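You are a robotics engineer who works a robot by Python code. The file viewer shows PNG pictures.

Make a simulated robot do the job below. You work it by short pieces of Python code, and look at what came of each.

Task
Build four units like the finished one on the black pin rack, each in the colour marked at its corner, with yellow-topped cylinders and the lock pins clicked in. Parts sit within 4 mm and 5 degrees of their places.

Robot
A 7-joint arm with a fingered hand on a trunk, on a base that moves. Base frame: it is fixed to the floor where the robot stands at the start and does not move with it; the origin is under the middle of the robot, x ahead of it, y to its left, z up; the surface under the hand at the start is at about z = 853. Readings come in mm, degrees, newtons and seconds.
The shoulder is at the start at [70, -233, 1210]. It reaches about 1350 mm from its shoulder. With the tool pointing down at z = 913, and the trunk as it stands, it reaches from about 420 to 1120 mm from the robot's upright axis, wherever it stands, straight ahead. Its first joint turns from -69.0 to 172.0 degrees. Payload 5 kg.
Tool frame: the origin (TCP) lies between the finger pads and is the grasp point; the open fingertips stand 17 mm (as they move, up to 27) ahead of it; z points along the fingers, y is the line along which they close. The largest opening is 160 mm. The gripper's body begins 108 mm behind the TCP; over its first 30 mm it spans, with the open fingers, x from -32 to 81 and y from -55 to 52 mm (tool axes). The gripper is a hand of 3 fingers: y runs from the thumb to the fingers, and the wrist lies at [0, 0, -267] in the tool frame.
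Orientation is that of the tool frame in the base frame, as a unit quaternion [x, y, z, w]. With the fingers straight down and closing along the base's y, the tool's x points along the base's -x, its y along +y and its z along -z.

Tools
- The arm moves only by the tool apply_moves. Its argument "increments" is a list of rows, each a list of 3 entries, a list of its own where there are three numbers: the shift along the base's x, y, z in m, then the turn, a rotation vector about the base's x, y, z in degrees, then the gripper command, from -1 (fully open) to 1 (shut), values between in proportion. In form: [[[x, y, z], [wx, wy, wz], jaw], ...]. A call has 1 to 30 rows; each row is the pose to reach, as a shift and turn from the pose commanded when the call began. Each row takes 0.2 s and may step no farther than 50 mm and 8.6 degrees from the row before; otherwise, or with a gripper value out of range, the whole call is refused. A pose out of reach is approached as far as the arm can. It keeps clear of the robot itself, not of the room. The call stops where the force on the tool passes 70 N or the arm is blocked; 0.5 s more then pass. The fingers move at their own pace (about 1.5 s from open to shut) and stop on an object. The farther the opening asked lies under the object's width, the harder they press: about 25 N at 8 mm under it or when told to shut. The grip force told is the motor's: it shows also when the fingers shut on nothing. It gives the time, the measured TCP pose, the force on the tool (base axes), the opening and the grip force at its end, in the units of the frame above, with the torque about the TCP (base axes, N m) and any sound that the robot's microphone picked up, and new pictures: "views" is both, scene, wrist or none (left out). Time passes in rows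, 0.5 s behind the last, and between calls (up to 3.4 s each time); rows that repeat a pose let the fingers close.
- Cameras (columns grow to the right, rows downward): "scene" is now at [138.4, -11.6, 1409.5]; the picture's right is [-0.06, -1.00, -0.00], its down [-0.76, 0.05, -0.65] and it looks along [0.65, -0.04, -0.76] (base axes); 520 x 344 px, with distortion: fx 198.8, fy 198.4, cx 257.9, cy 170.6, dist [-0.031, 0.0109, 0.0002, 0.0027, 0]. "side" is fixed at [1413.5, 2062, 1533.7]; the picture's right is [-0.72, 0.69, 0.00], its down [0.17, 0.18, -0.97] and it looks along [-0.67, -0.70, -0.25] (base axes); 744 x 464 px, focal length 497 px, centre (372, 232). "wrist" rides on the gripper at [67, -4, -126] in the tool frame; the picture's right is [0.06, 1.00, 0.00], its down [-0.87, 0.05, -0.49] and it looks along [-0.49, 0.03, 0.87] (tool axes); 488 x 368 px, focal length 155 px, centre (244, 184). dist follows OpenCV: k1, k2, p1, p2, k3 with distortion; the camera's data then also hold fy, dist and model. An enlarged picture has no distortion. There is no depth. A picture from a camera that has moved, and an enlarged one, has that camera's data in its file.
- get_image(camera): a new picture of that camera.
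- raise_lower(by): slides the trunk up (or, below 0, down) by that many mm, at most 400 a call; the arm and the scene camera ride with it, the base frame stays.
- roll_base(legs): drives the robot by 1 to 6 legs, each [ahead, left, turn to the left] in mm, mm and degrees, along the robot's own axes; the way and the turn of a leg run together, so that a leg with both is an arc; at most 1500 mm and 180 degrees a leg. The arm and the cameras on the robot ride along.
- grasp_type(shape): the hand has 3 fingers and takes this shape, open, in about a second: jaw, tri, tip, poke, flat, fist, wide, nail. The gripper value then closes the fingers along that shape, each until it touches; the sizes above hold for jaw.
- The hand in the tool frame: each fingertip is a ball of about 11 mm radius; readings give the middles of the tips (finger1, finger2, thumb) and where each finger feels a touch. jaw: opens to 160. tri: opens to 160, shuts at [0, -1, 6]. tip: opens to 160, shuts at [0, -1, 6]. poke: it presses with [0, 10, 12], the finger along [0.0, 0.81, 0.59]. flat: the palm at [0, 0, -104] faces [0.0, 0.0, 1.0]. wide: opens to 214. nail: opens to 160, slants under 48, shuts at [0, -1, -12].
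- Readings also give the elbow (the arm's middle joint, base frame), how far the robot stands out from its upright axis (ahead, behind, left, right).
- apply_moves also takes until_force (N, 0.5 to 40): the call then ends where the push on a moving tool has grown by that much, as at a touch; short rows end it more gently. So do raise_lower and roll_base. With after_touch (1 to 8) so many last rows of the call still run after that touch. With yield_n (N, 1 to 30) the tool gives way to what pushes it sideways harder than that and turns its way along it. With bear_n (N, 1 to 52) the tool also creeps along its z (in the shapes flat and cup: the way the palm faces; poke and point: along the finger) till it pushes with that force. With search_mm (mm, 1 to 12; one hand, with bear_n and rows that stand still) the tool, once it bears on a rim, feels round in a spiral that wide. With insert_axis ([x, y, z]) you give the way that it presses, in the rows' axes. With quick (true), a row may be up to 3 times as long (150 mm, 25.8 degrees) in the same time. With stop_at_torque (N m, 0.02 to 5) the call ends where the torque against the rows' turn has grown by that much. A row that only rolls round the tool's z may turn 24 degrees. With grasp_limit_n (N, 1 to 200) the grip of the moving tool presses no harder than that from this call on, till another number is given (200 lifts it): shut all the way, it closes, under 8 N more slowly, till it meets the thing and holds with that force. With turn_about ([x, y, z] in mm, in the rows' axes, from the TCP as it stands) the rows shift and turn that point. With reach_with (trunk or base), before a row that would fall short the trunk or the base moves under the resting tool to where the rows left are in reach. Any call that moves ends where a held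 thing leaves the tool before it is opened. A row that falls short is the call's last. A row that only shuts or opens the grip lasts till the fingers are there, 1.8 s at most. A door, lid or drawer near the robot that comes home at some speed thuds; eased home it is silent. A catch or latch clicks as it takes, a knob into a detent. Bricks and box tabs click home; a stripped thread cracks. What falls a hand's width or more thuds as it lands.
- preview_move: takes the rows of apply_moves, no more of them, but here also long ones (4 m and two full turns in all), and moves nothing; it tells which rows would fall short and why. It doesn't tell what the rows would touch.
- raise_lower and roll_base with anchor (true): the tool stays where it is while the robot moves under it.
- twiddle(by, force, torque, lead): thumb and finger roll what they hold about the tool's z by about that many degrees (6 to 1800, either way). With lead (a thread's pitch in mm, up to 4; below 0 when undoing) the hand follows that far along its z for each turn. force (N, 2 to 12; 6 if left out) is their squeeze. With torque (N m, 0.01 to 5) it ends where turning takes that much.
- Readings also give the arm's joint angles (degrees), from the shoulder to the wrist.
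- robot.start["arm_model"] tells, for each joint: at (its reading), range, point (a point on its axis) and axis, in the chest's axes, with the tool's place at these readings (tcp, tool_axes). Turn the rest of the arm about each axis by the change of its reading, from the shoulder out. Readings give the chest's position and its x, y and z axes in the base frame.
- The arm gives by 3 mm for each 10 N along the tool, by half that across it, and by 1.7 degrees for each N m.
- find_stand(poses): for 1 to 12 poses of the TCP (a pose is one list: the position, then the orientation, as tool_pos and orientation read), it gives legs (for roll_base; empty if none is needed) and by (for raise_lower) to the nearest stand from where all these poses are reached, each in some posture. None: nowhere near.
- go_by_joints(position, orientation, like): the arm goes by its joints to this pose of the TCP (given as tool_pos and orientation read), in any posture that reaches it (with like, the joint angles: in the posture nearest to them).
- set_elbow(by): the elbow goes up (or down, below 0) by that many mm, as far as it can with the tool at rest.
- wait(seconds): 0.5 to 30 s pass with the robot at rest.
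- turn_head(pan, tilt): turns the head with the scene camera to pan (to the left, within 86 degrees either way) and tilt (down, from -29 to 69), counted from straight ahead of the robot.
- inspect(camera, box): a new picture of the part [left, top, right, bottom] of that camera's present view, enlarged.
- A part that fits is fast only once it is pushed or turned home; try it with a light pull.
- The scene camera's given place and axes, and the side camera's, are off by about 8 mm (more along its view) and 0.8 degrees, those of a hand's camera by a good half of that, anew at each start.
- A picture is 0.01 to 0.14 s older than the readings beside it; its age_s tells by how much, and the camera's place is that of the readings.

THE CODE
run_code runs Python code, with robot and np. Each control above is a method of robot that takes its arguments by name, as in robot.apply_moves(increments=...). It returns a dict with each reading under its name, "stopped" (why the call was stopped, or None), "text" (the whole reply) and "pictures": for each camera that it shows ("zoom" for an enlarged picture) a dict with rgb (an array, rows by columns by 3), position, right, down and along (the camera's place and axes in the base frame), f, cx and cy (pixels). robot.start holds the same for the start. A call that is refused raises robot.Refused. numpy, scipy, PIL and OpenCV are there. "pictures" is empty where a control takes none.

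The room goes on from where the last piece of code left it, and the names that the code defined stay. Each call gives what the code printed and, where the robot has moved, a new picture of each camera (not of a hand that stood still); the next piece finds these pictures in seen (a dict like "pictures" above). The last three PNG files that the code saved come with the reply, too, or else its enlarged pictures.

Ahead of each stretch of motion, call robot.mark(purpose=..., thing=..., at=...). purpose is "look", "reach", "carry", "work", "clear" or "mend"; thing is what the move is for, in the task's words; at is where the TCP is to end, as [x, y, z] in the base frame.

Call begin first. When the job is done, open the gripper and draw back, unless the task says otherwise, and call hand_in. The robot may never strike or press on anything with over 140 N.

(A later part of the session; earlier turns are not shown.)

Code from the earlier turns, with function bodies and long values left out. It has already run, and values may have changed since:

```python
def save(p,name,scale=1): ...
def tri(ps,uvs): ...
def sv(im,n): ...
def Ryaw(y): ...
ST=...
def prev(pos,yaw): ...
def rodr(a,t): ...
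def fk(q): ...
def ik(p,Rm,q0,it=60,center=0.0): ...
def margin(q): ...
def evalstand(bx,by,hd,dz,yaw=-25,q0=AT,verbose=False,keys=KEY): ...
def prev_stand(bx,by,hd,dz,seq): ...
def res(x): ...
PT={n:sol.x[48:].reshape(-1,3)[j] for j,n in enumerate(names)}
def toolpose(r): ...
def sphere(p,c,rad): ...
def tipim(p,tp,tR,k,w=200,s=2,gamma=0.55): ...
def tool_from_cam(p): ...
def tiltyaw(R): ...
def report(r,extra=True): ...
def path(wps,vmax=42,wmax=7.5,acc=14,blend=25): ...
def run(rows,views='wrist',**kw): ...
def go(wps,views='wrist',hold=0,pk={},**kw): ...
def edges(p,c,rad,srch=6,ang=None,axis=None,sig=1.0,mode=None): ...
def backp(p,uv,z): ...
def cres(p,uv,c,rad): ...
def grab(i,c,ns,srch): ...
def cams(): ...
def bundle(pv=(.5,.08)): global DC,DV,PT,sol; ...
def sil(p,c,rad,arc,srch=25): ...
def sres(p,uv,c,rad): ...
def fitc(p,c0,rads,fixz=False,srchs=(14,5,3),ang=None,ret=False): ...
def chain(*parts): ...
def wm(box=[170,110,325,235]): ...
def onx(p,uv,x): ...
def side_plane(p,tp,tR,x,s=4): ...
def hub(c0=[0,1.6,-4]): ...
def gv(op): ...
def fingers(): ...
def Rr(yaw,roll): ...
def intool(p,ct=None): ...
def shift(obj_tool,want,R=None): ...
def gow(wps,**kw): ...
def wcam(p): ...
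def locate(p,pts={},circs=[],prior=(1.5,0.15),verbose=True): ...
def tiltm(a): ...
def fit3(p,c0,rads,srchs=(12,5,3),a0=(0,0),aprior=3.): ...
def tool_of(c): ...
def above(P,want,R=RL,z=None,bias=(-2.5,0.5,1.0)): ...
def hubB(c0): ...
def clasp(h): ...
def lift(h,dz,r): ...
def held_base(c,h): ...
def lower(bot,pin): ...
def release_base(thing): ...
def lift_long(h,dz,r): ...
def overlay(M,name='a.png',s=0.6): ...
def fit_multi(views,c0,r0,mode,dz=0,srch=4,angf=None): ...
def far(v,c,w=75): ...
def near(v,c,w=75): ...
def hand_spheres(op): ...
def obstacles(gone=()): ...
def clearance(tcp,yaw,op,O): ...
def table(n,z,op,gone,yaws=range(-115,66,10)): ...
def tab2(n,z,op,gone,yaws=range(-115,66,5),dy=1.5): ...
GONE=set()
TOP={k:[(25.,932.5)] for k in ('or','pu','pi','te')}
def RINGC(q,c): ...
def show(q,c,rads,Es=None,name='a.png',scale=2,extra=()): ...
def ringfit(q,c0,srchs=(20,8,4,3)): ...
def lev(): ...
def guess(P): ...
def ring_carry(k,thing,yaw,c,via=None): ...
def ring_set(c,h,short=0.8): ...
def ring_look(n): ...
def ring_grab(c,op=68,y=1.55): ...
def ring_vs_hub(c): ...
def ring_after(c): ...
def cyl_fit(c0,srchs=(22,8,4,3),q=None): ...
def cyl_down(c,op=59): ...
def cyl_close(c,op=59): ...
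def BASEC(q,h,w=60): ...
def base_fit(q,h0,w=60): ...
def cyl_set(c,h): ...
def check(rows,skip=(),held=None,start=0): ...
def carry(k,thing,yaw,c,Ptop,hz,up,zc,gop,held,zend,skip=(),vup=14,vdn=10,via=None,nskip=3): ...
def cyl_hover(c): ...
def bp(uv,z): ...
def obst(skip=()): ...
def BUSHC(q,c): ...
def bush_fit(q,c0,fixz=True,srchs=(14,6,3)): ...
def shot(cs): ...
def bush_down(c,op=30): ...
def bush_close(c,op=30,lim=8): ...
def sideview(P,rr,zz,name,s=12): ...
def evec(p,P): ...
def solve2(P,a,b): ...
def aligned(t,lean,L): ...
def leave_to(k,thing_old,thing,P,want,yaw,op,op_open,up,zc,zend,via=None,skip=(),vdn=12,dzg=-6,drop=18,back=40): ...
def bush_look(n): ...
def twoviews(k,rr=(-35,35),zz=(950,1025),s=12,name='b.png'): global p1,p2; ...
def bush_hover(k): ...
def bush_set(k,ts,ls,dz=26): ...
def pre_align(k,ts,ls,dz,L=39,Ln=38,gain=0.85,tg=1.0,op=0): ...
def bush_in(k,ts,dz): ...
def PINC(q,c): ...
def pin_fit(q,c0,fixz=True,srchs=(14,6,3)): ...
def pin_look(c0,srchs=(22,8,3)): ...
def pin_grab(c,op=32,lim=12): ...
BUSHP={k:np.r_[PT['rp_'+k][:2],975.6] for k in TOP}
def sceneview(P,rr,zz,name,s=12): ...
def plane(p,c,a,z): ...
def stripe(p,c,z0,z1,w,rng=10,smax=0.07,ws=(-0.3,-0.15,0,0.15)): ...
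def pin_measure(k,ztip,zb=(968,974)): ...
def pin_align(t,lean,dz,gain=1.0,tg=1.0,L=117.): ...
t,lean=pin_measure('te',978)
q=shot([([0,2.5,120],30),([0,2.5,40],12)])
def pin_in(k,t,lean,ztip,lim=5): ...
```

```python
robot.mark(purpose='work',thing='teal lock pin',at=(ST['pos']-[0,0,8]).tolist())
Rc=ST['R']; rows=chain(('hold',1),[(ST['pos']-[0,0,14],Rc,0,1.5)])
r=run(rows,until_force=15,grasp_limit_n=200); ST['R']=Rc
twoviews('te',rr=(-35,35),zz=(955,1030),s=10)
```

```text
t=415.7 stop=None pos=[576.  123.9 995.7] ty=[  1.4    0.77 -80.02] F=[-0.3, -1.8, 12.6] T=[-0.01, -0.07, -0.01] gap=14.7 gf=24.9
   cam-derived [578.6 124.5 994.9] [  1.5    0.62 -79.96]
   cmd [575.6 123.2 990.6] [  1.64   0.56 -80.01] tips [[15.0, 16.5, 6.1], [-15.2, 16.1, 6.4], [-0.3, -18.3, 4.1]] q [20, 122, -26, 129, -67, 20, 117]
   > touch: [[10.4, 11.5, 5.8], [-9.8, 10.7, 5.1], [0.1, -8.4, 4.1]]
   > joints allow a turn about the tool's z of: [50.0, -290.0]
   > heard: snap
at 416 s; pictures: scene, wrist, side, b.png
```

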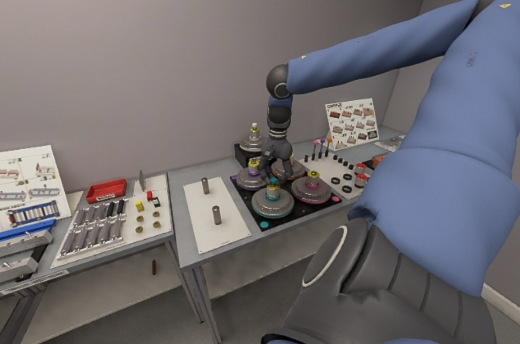

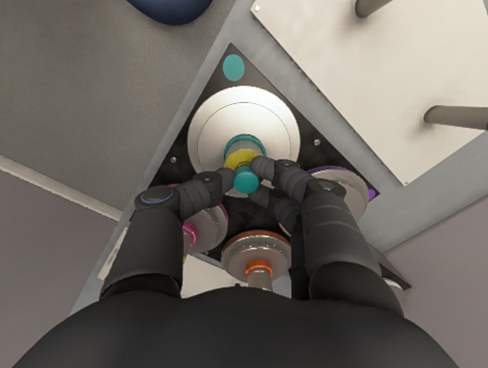

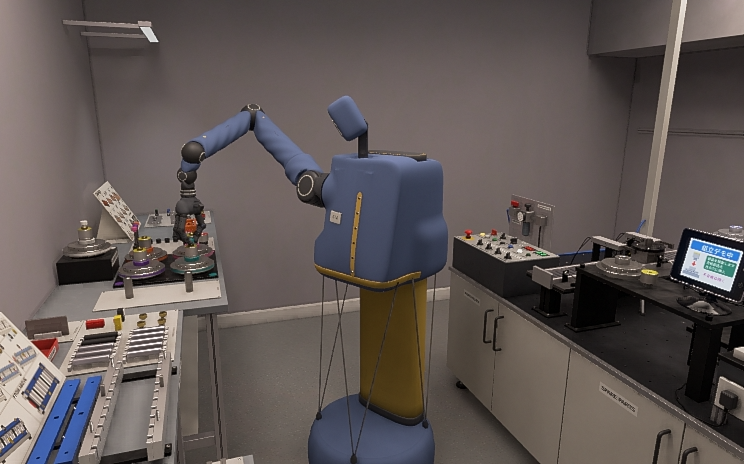

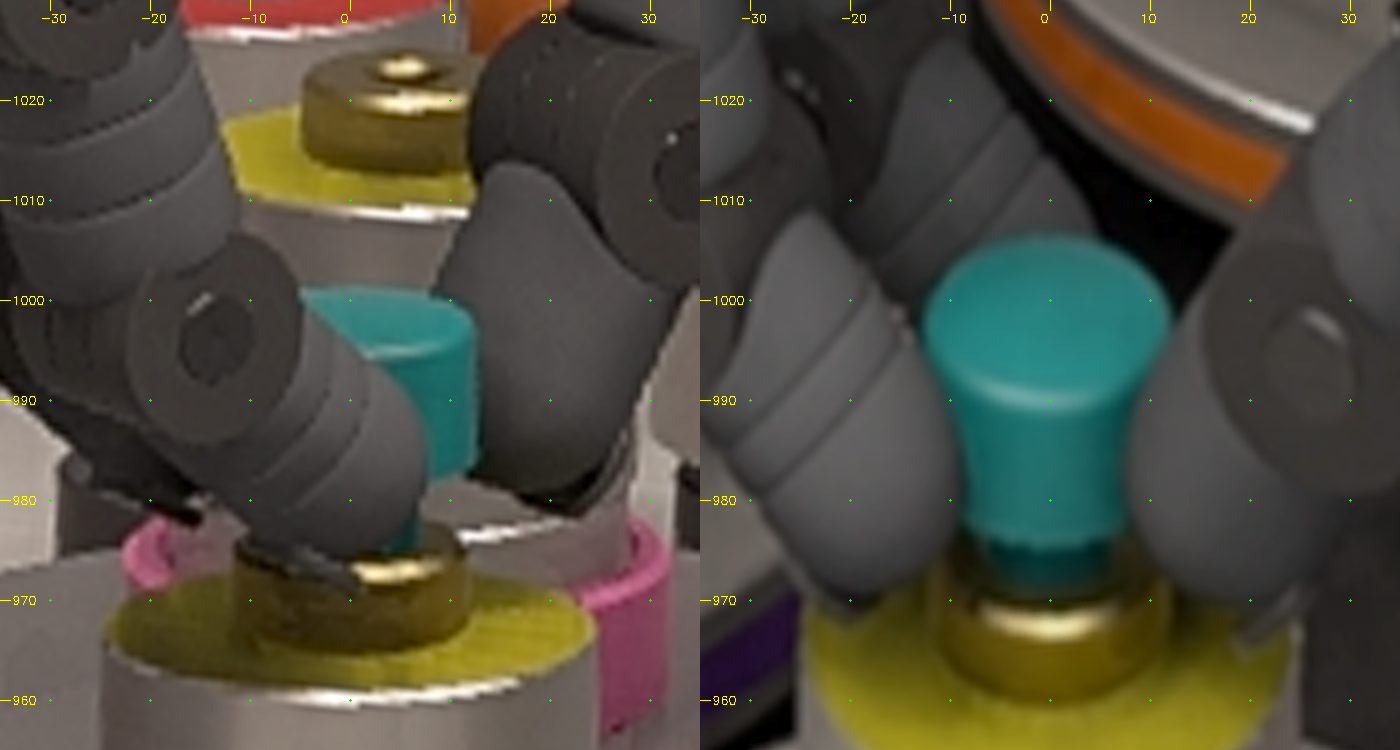

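```python
Rc=ST['R']; r=run(chain([(ST['pos']+[0,0,6.0],Rc,0,3)],('hold',2)))
twoviews('te',rr=(-35,35),zz=(955,1030),s=10)
```

```text
t=417.4 stop=None pos=[576.8 123.3 996.7] ty=[  1.41   0.61 -80.02] F=[-1.0, 1.9, 1.3] T=[0.01, 0.02, 0.05] gap=13.7 gf=17.5
   cam-derived [578.3 123.5 997.6] [  1.25   0.68 -79.86]
   cmd [575.6 123.2 996.6] [  1.64   0.56 -80.01] tips [[15.0, 16.5, 6.1], [-15.2, 16.1, 6.4], [-0.3, -18.3, 4.1]] q [20, 122, -25, 129, -67, 21, 117]
   > mean force: [-0.13, 0.36, -0.37]
   > touch: [[10.0, 11.3, 5.5], [-9.6, 9.6, 6.5], [0.0, -9.3, 4.4]]
   > joints allow a turn about the tool's z of: [50.0, -290.0]
at 417 s; pictures: scene, wrist, side, b.png
```

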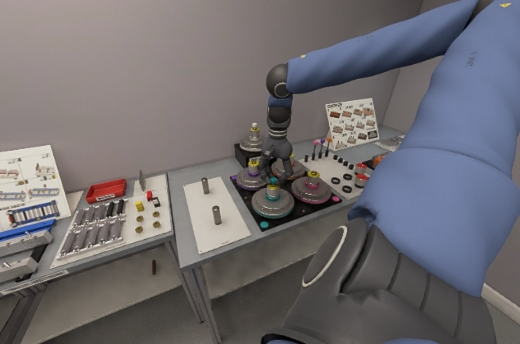

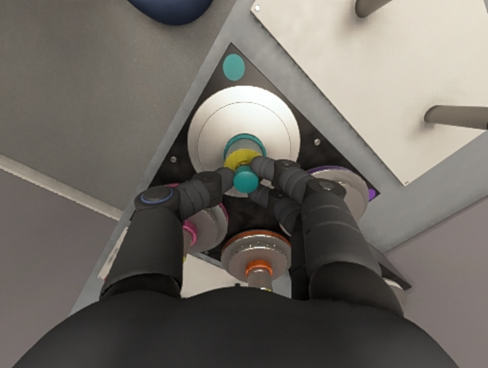

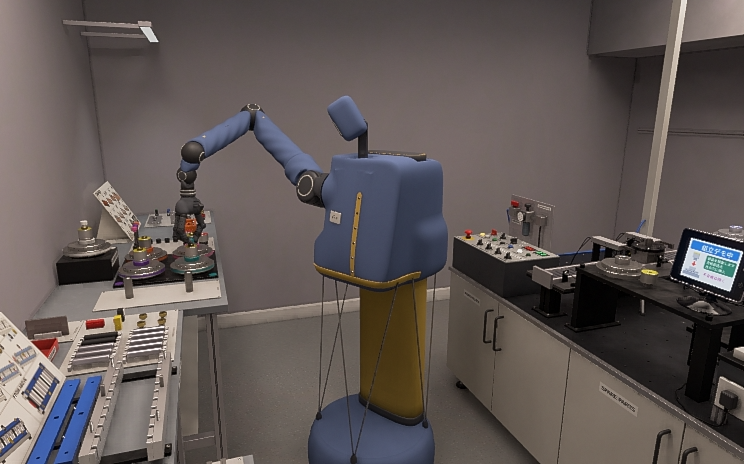

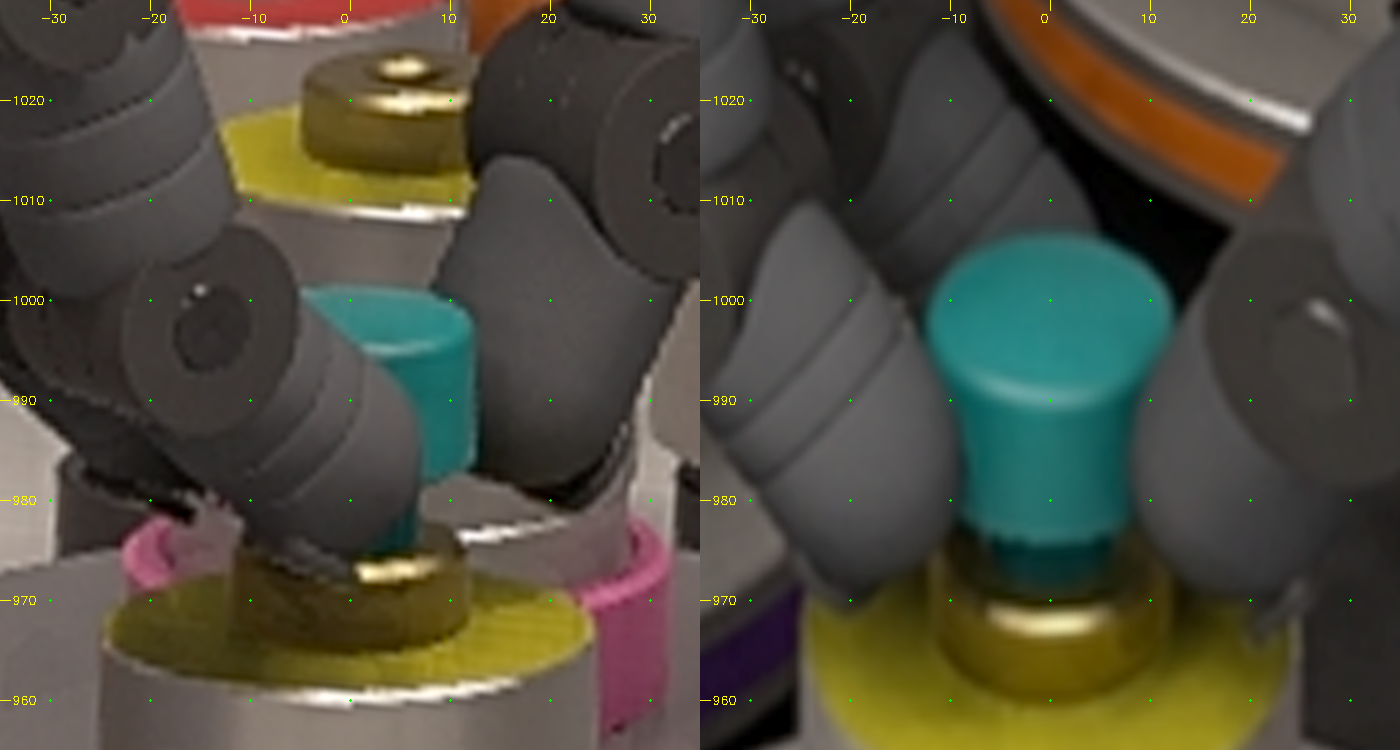

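```python
Rc=ST['R']; r=run(chain([(ST['pos']+[0,0,1.5],Rc,0,3)],('hold',2)))
twoviews('te',rr=(-35,35),zz=(955,1030),s=10)
```

```text
t=418.2 stop=None pos=[575.2 121.3 996.9] ty=[  1.32   0.68 -80.02] F=[-0.3, 0.4, -4.2] T=[0.02, 0.01, 0.02] gap=13.6 gf=25.8
   cam-derived [578.  122.8 995.8] [  1.26   0.69 -79.88]
   cmd [575.6 123.2 998.1] [  1.64   0.56 -80.01] tips [[15.0, 16.5, 6.1], [-15.2, 16.1, 6.4], [-0.3, -18.3, 4.1]] q [20, 122, -26, 129, -67, 21, 117]
   > mean force: [-0.04, 0.75, -3.37]
   > touch: [[10.4, 10.7, 5.6], [-9.5, 9.8, 6.1], [0.5, -9.1, 5.1]]
   > joints allow a turn about the tool's z of: [50.0, -290.0]
at 418 s; pictures: scene, wrist, side, b.png
```

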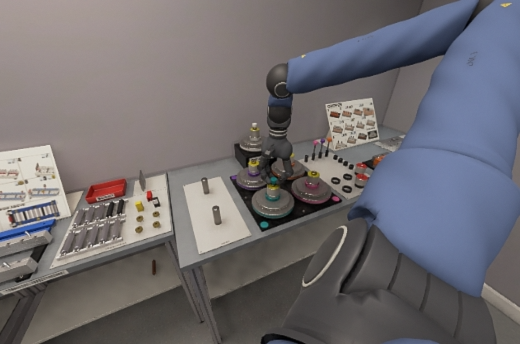

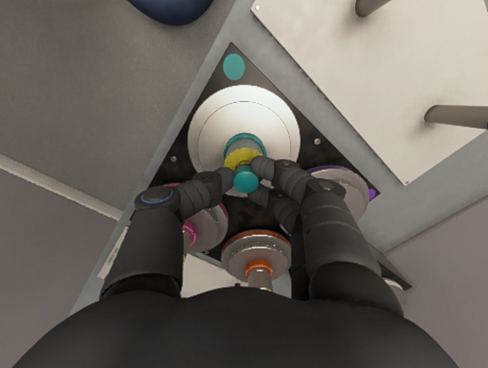

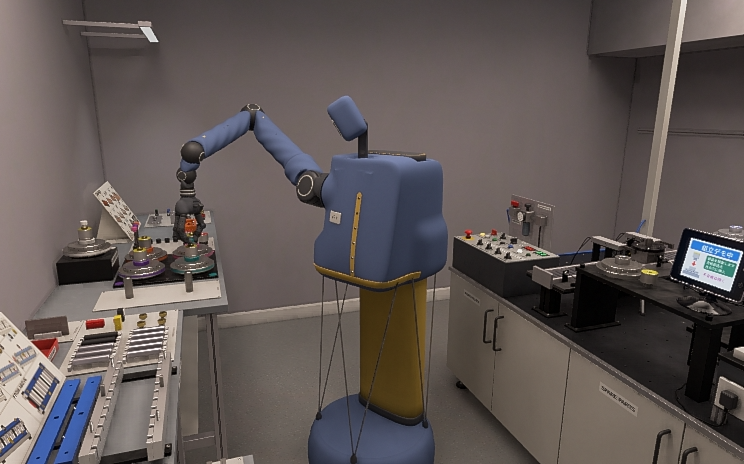

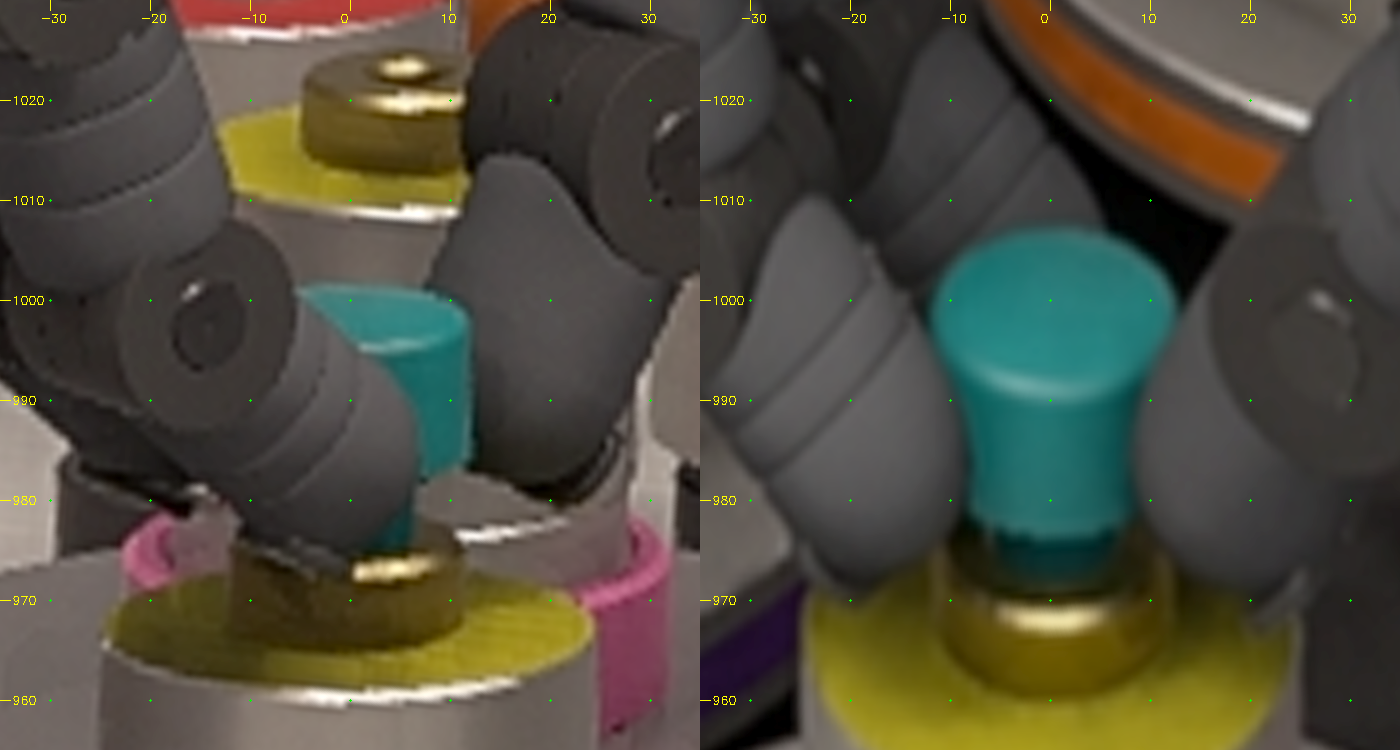

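```python
TOP['te'].append((12.5,997.7))
if leave_to('te','teal lock pin','pink lock pin',PT['P_pi'],[0,2.4,27],-80,32,32,36,1042,1024,dzg=0,drop=15,back=30): q,c,cf=pin_look(guess(PT['P_pi']))
```

```text
rows 20 clear (np.float64(15.3), 'P_pi', 17, 'hand')
rows 20 clear (np.float64(15.3), 'P_pi', 17, 'hand')
t=419.4 stop=None pos=[576.1 123.5 998. ] ty=[  1.41   0.61 -80.02] F=[0.6, 0.1, -0.1] T=[0.0, 0.0, 0.05] gap=33.9 gf=0.0
   cmd [575.6 123.2 998.1] [  1.64   0.56 -80.01] tips [[14.4, 26.9, 6.1], [-14.2, 25.2, 5.6], [-0.4, -29.0, 3.2]] q [20, 122, -25, 129, -67, 21, 117]
   > mean force: [-0.04, 0.32, -1.75]
   > joints allow a turn about the tool's z of: [50.0, -290.0]
t=424.0 stop=None pos=[ 637.3 -353.4 1002.8] ty=[  0.46   0.37 -79.93] F=[0.6, -0.3, -0.6] T=[-0.01, 0.01, -0.03] gap=34.0 gf=0.2
   cam-derived [ 637.7 -354.1 1001.9] [  0.45   0.25 -79.91]
   cmd [ 638.1 -353.  1000.7] [  0.79   0.14 -80.  ] tips [[15.8, 25.9, 5.8], [-14.9, 26.6, 6.0], [-0.4, -29.0, 3.2]] q [-16, 118, -28, 58, -64, 47, 62]
   > mean force: [-0.15, 0.01, -0.09]
   > joints allow a turn about the tool's z of: [120.0, -340.0]
pin [-0.84  3.3  27.  ] (np.float64(0.5), [43, 28])
pin [-1.3   3.35 28.08] (np.float64(0.21), [43, 28])
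at 424 s; pictures: scene, wrist, side, a.png
```

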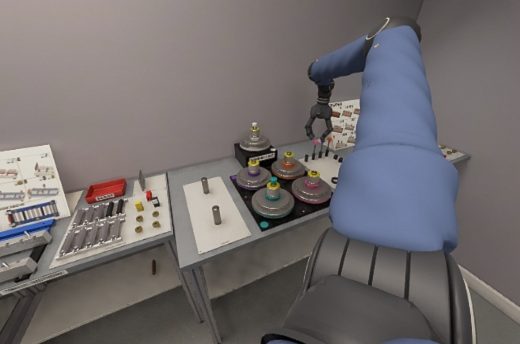

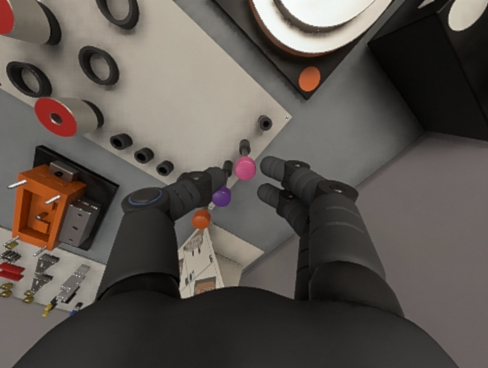

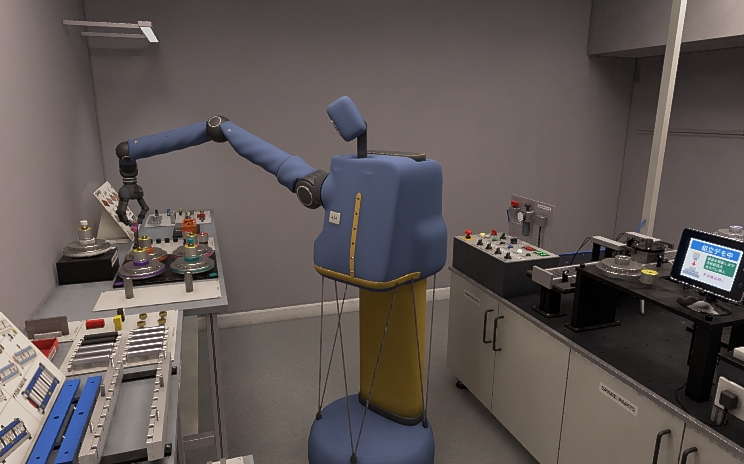

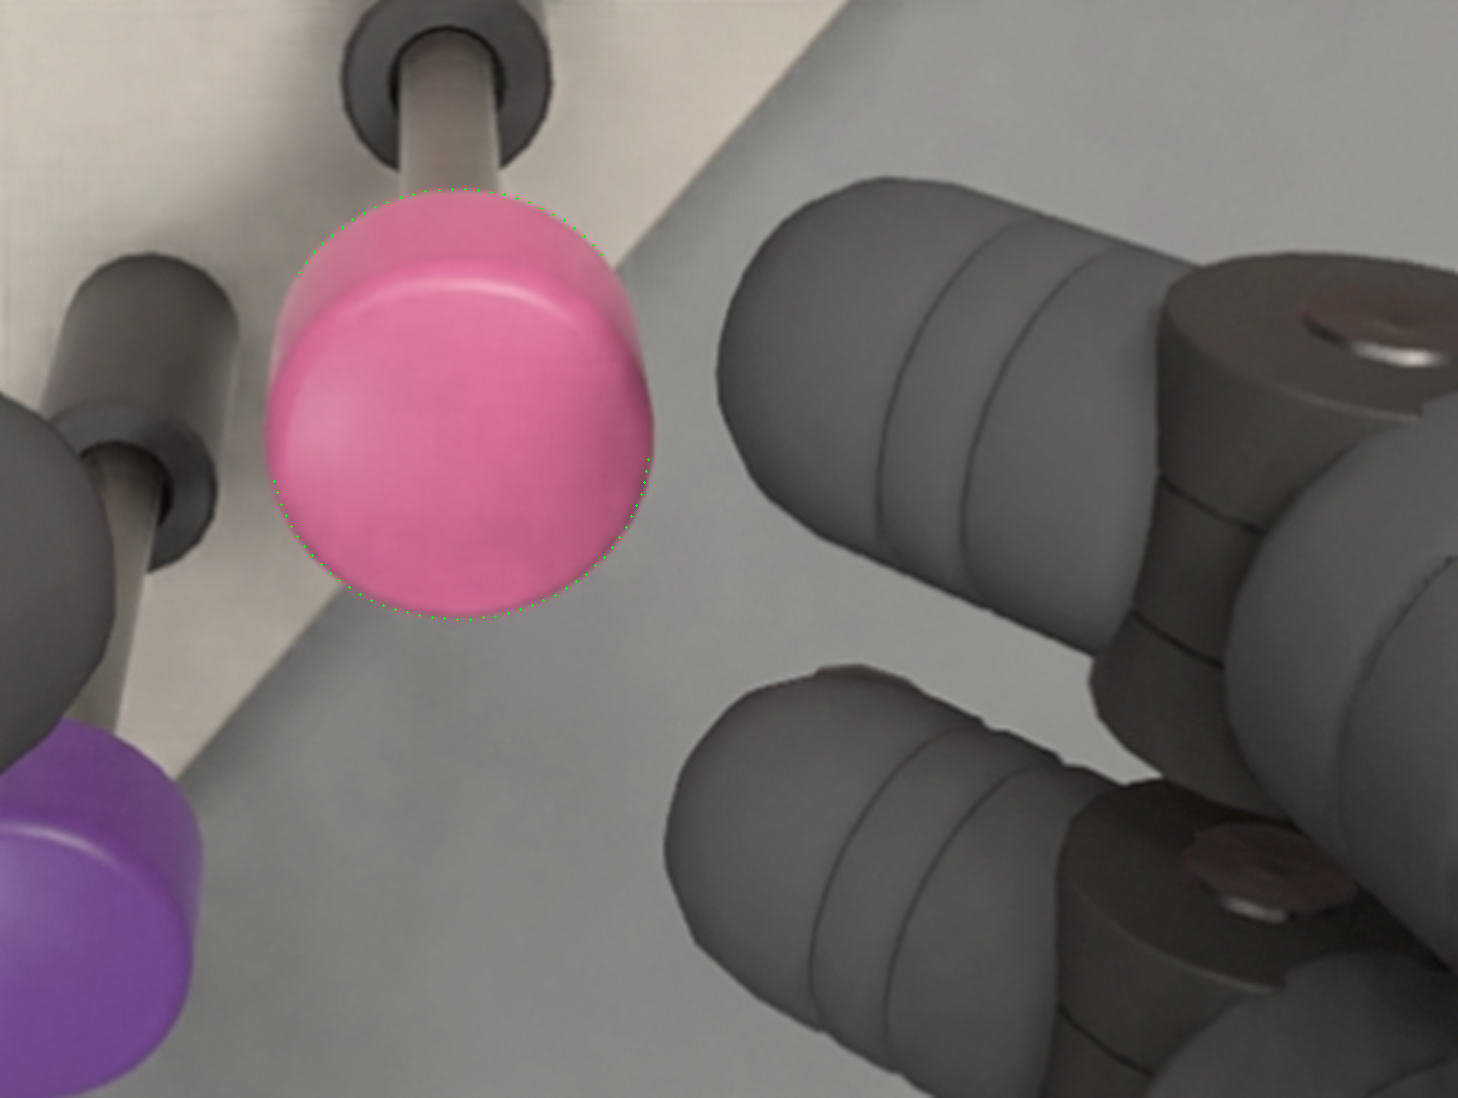

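```python
r,c=pin_grab((c+cf)/2+[0.2,-0.3,0],lim=200)
if 10<r['finger_gap']<17:
    GONE.add('P_pi')
    if carry('pi','pink lock pin',-80,c,BUSHP['pi'],125,95,1112,0,(4,117.5,13),998.,skip=('P_pi',),vup=14,vdn=5):
        twoviews('pi',rr=(-28,28),zz=(955,1115),s=8); t,lean=pin_measure('pi',985)
```

```text
t=425.3 stop=None pos=[ 638.5 -353.2  973.6] ty=[  0.46   0.37 -79.93] F=[-0.6, -0.2, -0.1] T=[0.04, 0.01, -0.01] gap=34.0 gf=0.0
   cam-derived [ 640.1 -353.5  973.5] [  0.56   0.39 -79.86]
   cmd [ 638.7 -353.7  973.1] [  0.79   0.14 -80.  ] tips [[15.8, 25.9, 5.8], [-14.9, 26.6, 6.0], [-0.4, -29.0, 3.2]] q [-16, 116, -27, 58, -63, 45, 63]
   > joints allow a turn about the tool's z of: [120.0, -340.0]
pin [-0.55  1.67  0.  ] (np.float64(0.24), [43, 28])
pin [-0.53  1.66 -0.04] (np.float64(0.23), [43, 28])
t=426.8 stop=None pos=[ 638.2 -355.2  974.2] ty=[  0.53   0.45 -79.86] F=[-0.1, 0.4, 0.1] T=[0.02, -0.02, 0.02] gap=14.2 gf=11.3
   cam-derived [ 639.6 -355.   973.6] [  0.44   0.45 -79.83]
   cmd [ 637.9 -354.4  973.1] [  0.79   0.14 -80.  ] tips [[14.4, 17.2, 7.9], [-14.8, 15.4, 7.1], [-0.2, -21.8, 5.2]] q [-16, 116, -27, 58, -63, 45, 63]
   > touch: [[7.7, 9.9, 7.1], [-8.2, 8.6, 6.7], [-0.2, -11.4, 5.9]]
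   > joints allow a turn about the tool's z of: [120.0, -340.0]
pin [-0.36  0.57 -0.02] (np.float64(0.26), [43, 25])
pin [-0.33  0.57 -0.07] (np.float64(0.25), [43, 24])
rows 21 clear (np.float64(7.5), 'u_pi', 20, 'part')
t=431.8 stop=None pos=[ 498.7  -52.7 1101. ] ty=[  0.46   0.37 -79.86] F=[0.0, 0.8, -0.4] T=[0.01, -0.02, 0.0] gap=14.3 gf=24.6
   cam-derived [ 499.6  -53.6 1100.9] [  0.43   0.35 -79.87]
   cmd [ 496.3  -51.1 1102.6] [  0.79   0.14 -80.  ] tips [[15.5, 15.4, 6.3], [-14.9, 14.8, 5.3], [-0.1, -19.7, 3.9]] q [29, 135, -41, 114, -70, 33, 89]
   > mean force: [-0.23, 0.0, -0.83]
   > touch: [[10.4, 9.7, 6.5], [-10.0, 8.9, 5.8], [-0.6, -10.2, 5.6]]
   > joints allow a turn about the tool's z of: [80.0, -260.0]
  shaft -0.89 slope -0.0190 w 7.75 | bush 0.65 w 23.90
  shaft 0.12 slope -0.0230 w 7.90 | bush 0.70 w 23.60
tip [ 1.14 -1.24] lean [-1.31 -0.28]
at 432 s; pictures: scene, wrist, side, a.png, b.png
```

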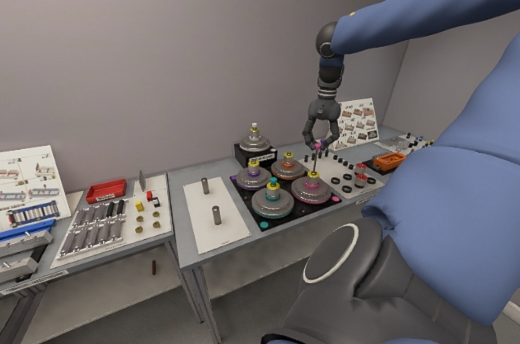

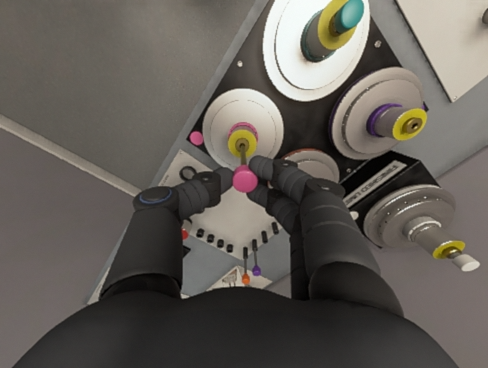

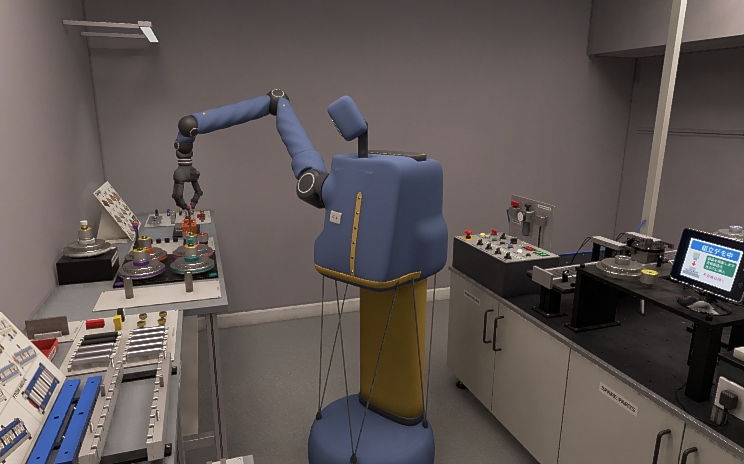

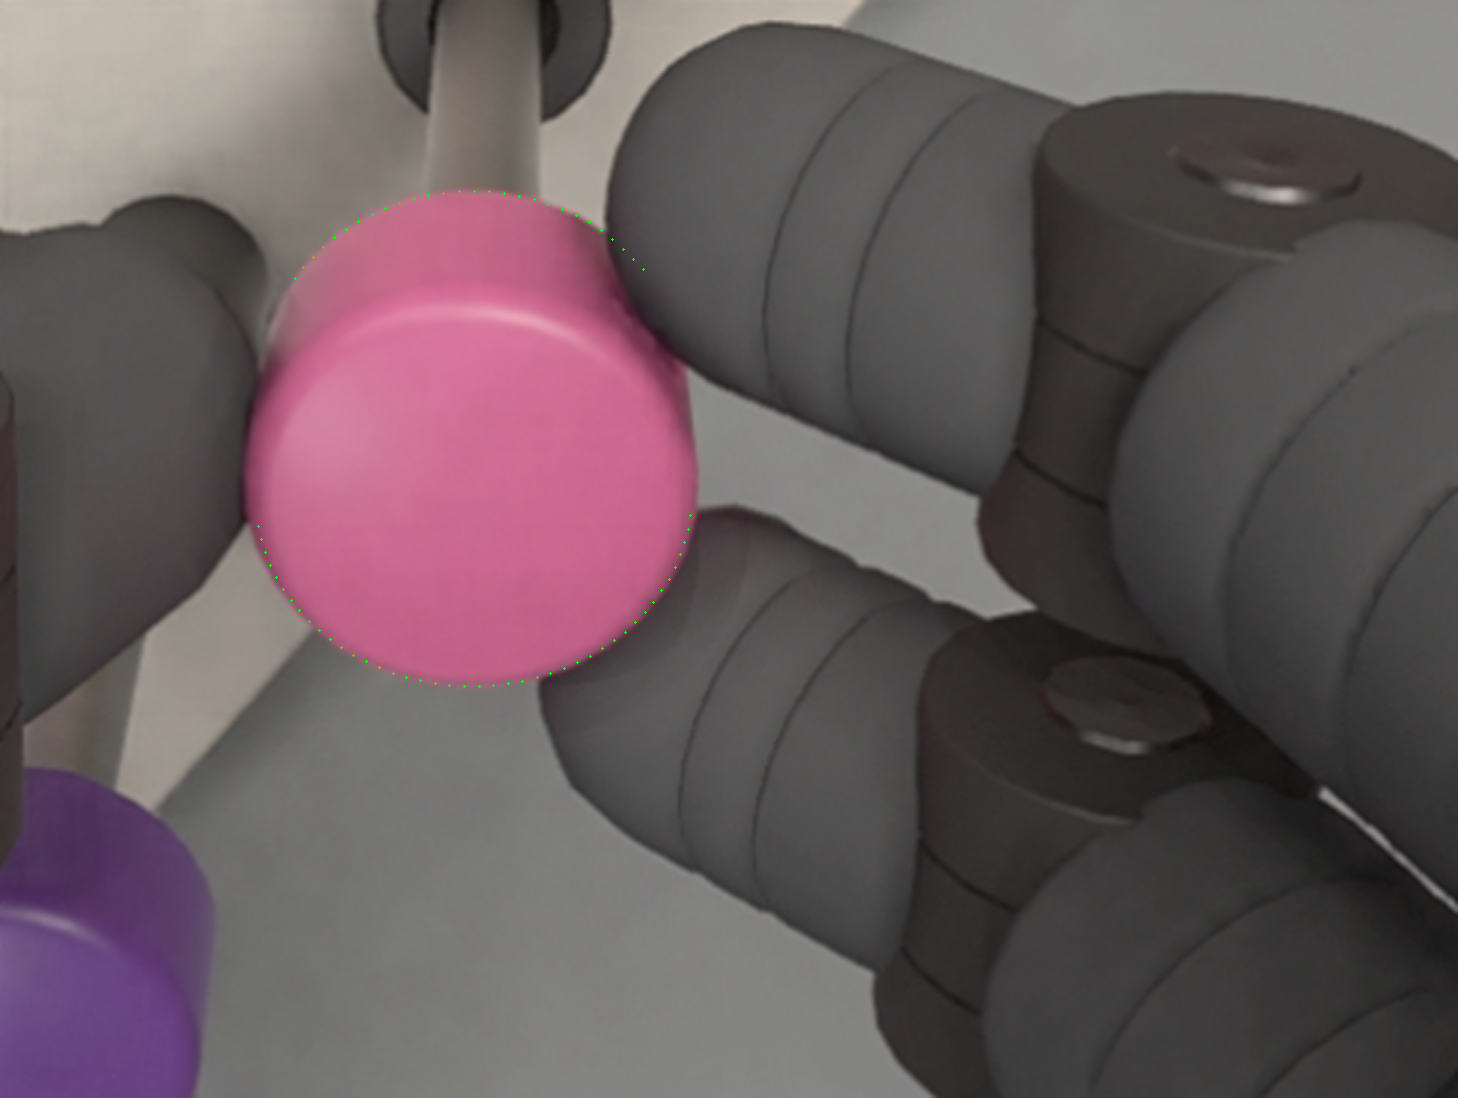

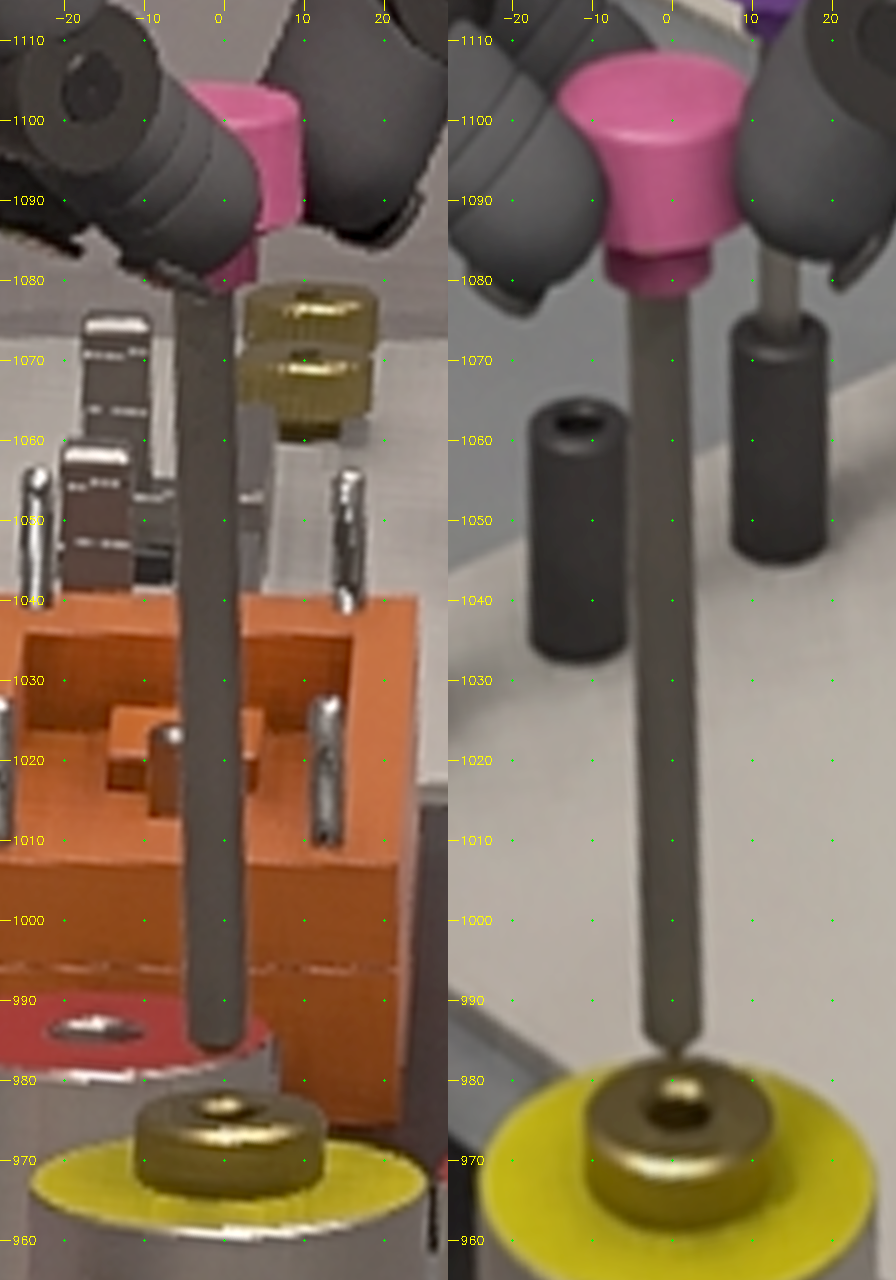

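```python
pin_align(t,lean,6.0,gain=0.8,tg=0.9)
twoviews('pi',rr=(-28,28),zz=(955,1115),s=8); t,lean=pin_measure('pi',978.5)
```

```text
t=433.1 stop=None pos=[ 494.6  -50.4 1094.8] ty=[  1.41   0.61 -79.86] F=[-0.3, 0.0, -0.6] T=[-0.01, 0.03, 0.02] gap=14.3 gf=25.1
   cam-derived [ 494.1  -50.9 1097. ] [  1.37   0.54 -79.84]
   cmd [ 493.1  -50.4 1096.6] [  1.83   0.37 -80.  ] tips [[15.5, 15.4, 6.3], [-14.9, 14.8, 5.3], [-0.1, -19.7, 3.9]] q [31, 134, -42, 115, -69, 32, 90]
   > touch: [[9.8, 10.5, 5.6], [-9.5, 9.0, 5.6], [0.6, -10.3, 5.1]]
   > joints allow a turn about the tool's z of: [80.0, -260.0]
  shaft 2.41 slope -0.0040 w 7.60 | bush 0.65 w 23.90
  shaft 1.30 slope 0.0000 w 7.75 | bush 0.70 w 23.60
tip [-1.27  1.5 ] lean [-0.12  0.29]
at 433 s; pictures: scene, wrist, side, b.png
```

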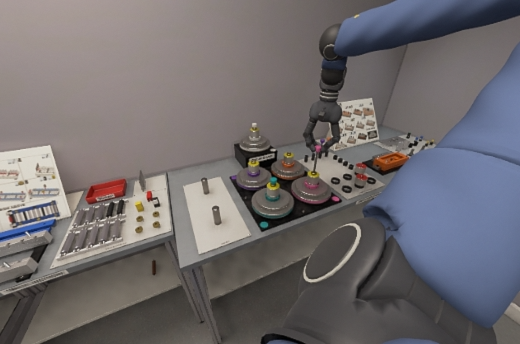

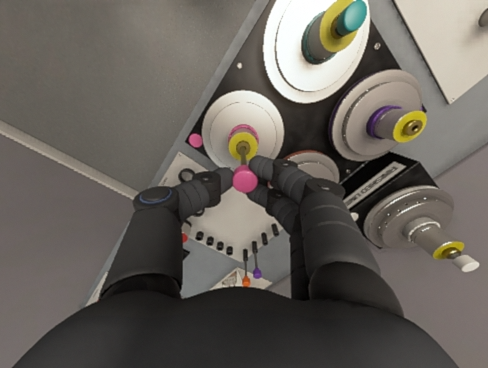

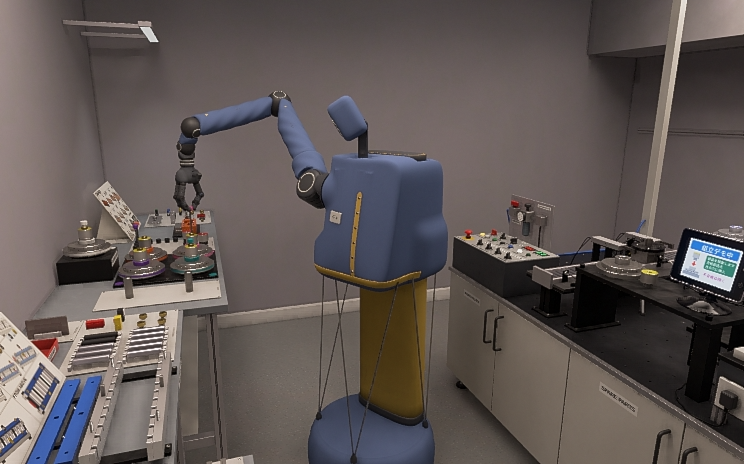

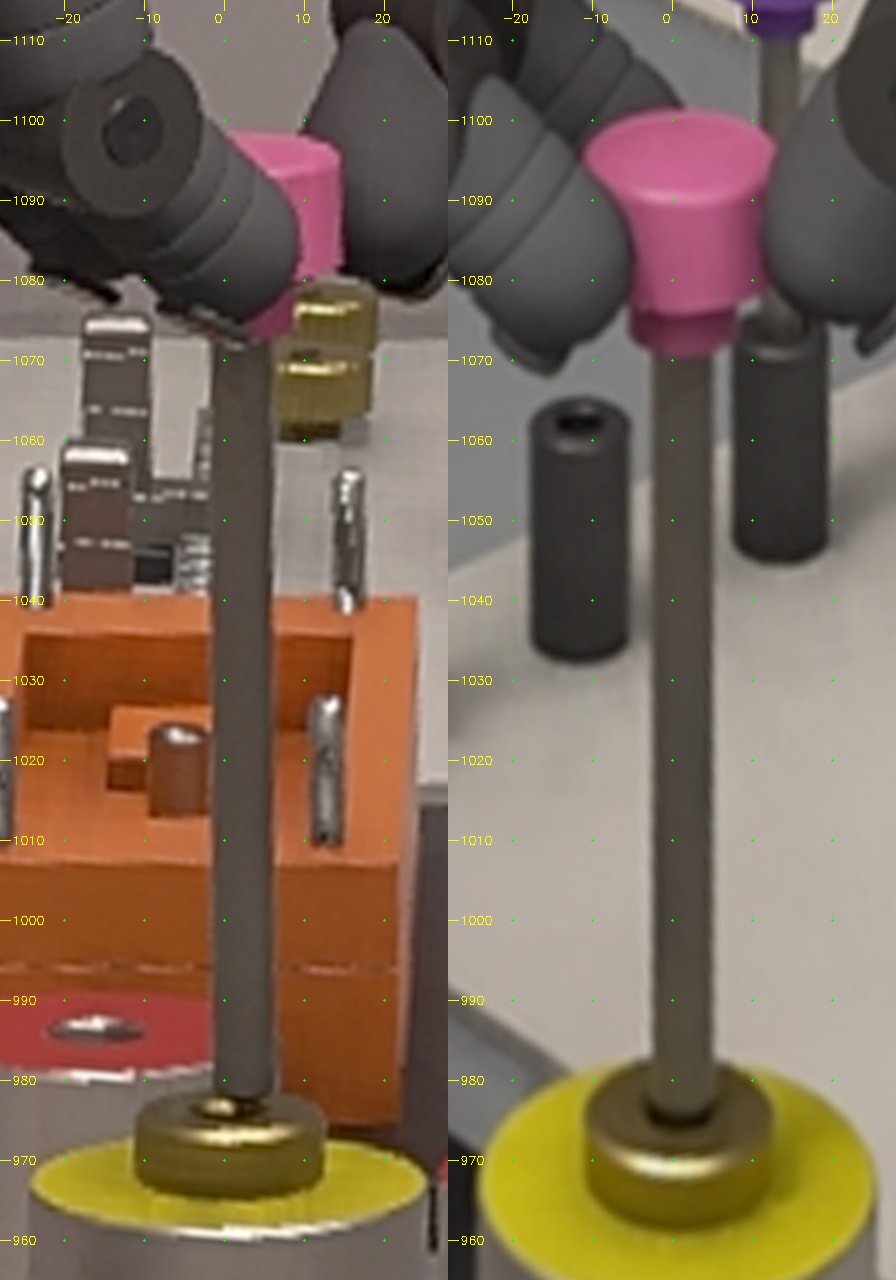

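```python
def pin_in(k,t,lean,ztip,lim=5,tg=0.95):
    Pn,Rn=aligned(t*tg,lean*0.7,117.); z=ST['pos'][2]; Z=lambda zt:[Pn[0],Pn[1],z-(ztip-zt)]
    r=go([(Z(ztip-0.7),Rn,0,1.2),(Z(972),Rn,0,2.2),(Z(908),Rn,0,10),(Z(900),Rn,0,3),(Z(889),Rn,0,4)],until_force=lim,pk=dict(blend=0.5)); ST['R']=Rn
    print('tip about',ztip-(z-ST['pos'][2])); return r
r=pin_in('pi',t,lean,978.3)
twoviews('pi',rr=(-35,35),zz=(955,1030),s=10)
```

```text
t=438.1 stop=None pos=[ 495.8  -51.8 1007.1] ty=[  1.69   0.23 -79.86] F=[-0.6, -0.6, 2.5] T=[0.02, 0.0, 0.0] gap=13.9 gf=25.4
   cam-derived [ 495.9  -52.1 1006.1] [  1.68   0.3  -79.74]
   cmd [ 494.2  -51.4 1007.3] [  1.92   0.16 -80.  ] tips [[15.5, 15.4, 6.3], [-15.2, 13.7, 6.2], [-0.1, -19.7, 3.9]] q [33, 130, -49, 117, -64, 24, 92]
   > touch: [[9.9, 10.0, 6.5], [-9.0, 8.9, 5.6], [0.7, -10.0, 4.9]]
   > joints allow a turn about the tool's z of: [80.0, -270.0]
tip about 889.0
at 438 s; pictures: scene, wrist, side, b.png
```

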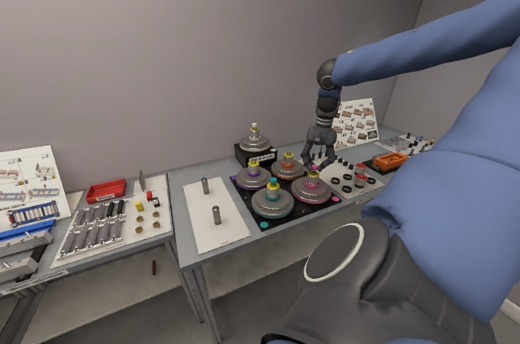

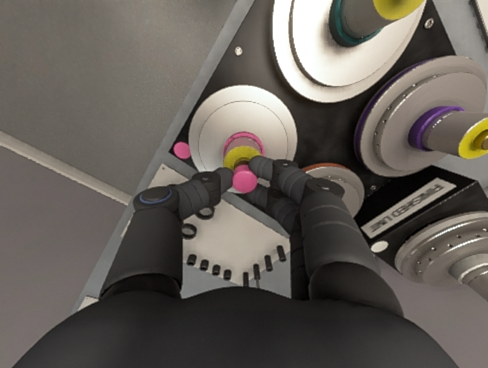

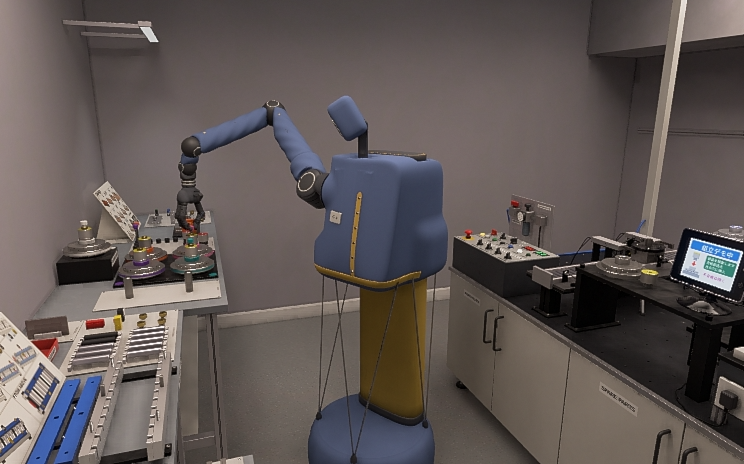

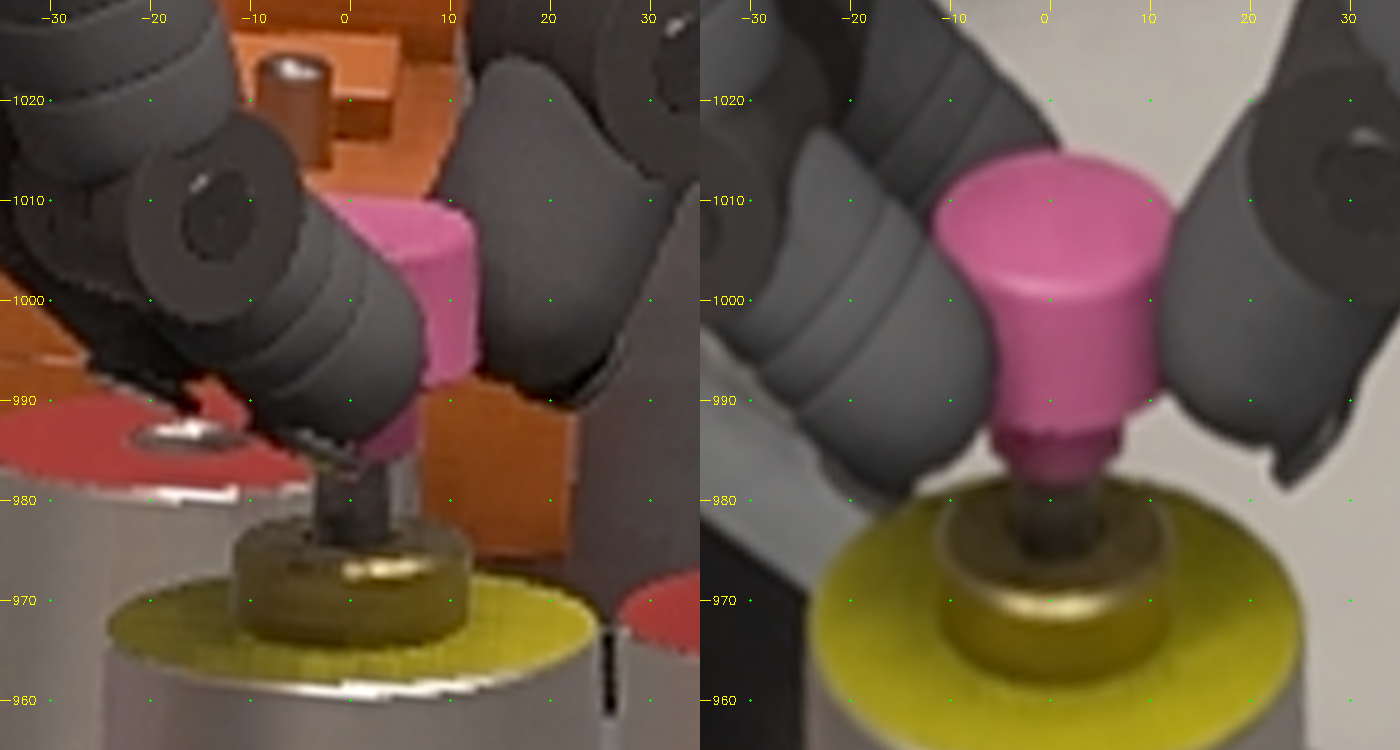

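```python
def pin_click(k,thing,togo):
    robot.mark(purpose='work',thing=thing,at=(ST['pos']-[0,0,togo]).tolist())
    Rc=ST['R']; r=run(chain([(ST['pos']-[0,0,togo+5.5],Rc,0,2)]),until_force=15); ST['R']=Rc
    if 'snap' in r['text'] and not r['stopped']:
        f=r['force'][2]; r=run(chain([(ST['pos']+[0,0,min((f+3)*0.46,7.5)],Rc,0,3)],('hold',2)))
    twoviews(k,rr=(-35,35),zz=(955,1030),s=10); return r
r=pin_click('pi','pink lock pin',9.5)
```

```text
t=440.0 stop=None pos=[495.2 -51.8 996.7] ty=[  1.85   0.25 -79.86] F=[0.1, 0.3, 15.2] T=[0.0, -0.02, -0.01] gap=14.0 gf=25.0
   cam-derived [496.6 -51.8 996.5] [  1.79   0.22 -79.79]
   cmd [494.2 -51.4 992.3] [  1.92   0.16 -80.  ] tips [[15.5, 15.4, 6.3], [-15.2, 13.7, 6.2], [-0.1, -19.7, 3.9]] q [33, 129, -50, 117, -64, 23, 92]
   > touch: [[10.1, 10.4, 6.1], [-10.2, 9.3, 6.6], [0.1, -11.1, 3.9]]
   > joints allow a turn about the tool's z of: [80.0, -270.0]
   > heard: snap
t=441.4 stop=None pos=[494.7 -51.4 997. ] ty=[  1.76   0.32 -79.86] F=[0.5, -0.9, -1.3] T=[-0.04, -0.03, 0.0] gap=13.6 gf=24.6
   cam-derived [496.9 -51.9 996.9] [  1.78   0.13 -79.83]
   cmd [494.2 -51.4 999.8] [  1.92   0.16 -80.  ] tips [[15.5, 15.4, 6.3], [-15.2, 13.7, 6.2], [-0.1, -19.7, 3.9]] q [33, 129, -50, 118, -64, 23, 93]
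   > mean force: [1.47, -1.15, -1.29]
   > touch: [[9.3, 10.1, 7.1], [-9.7, 8.4, 7.1], [0.0, -9.2, 5.3]]
   > joints allow a turn about the tool's z of: [80.0, -270.0]
at 441 s; pictures: scene, wrist, side, b.png
```

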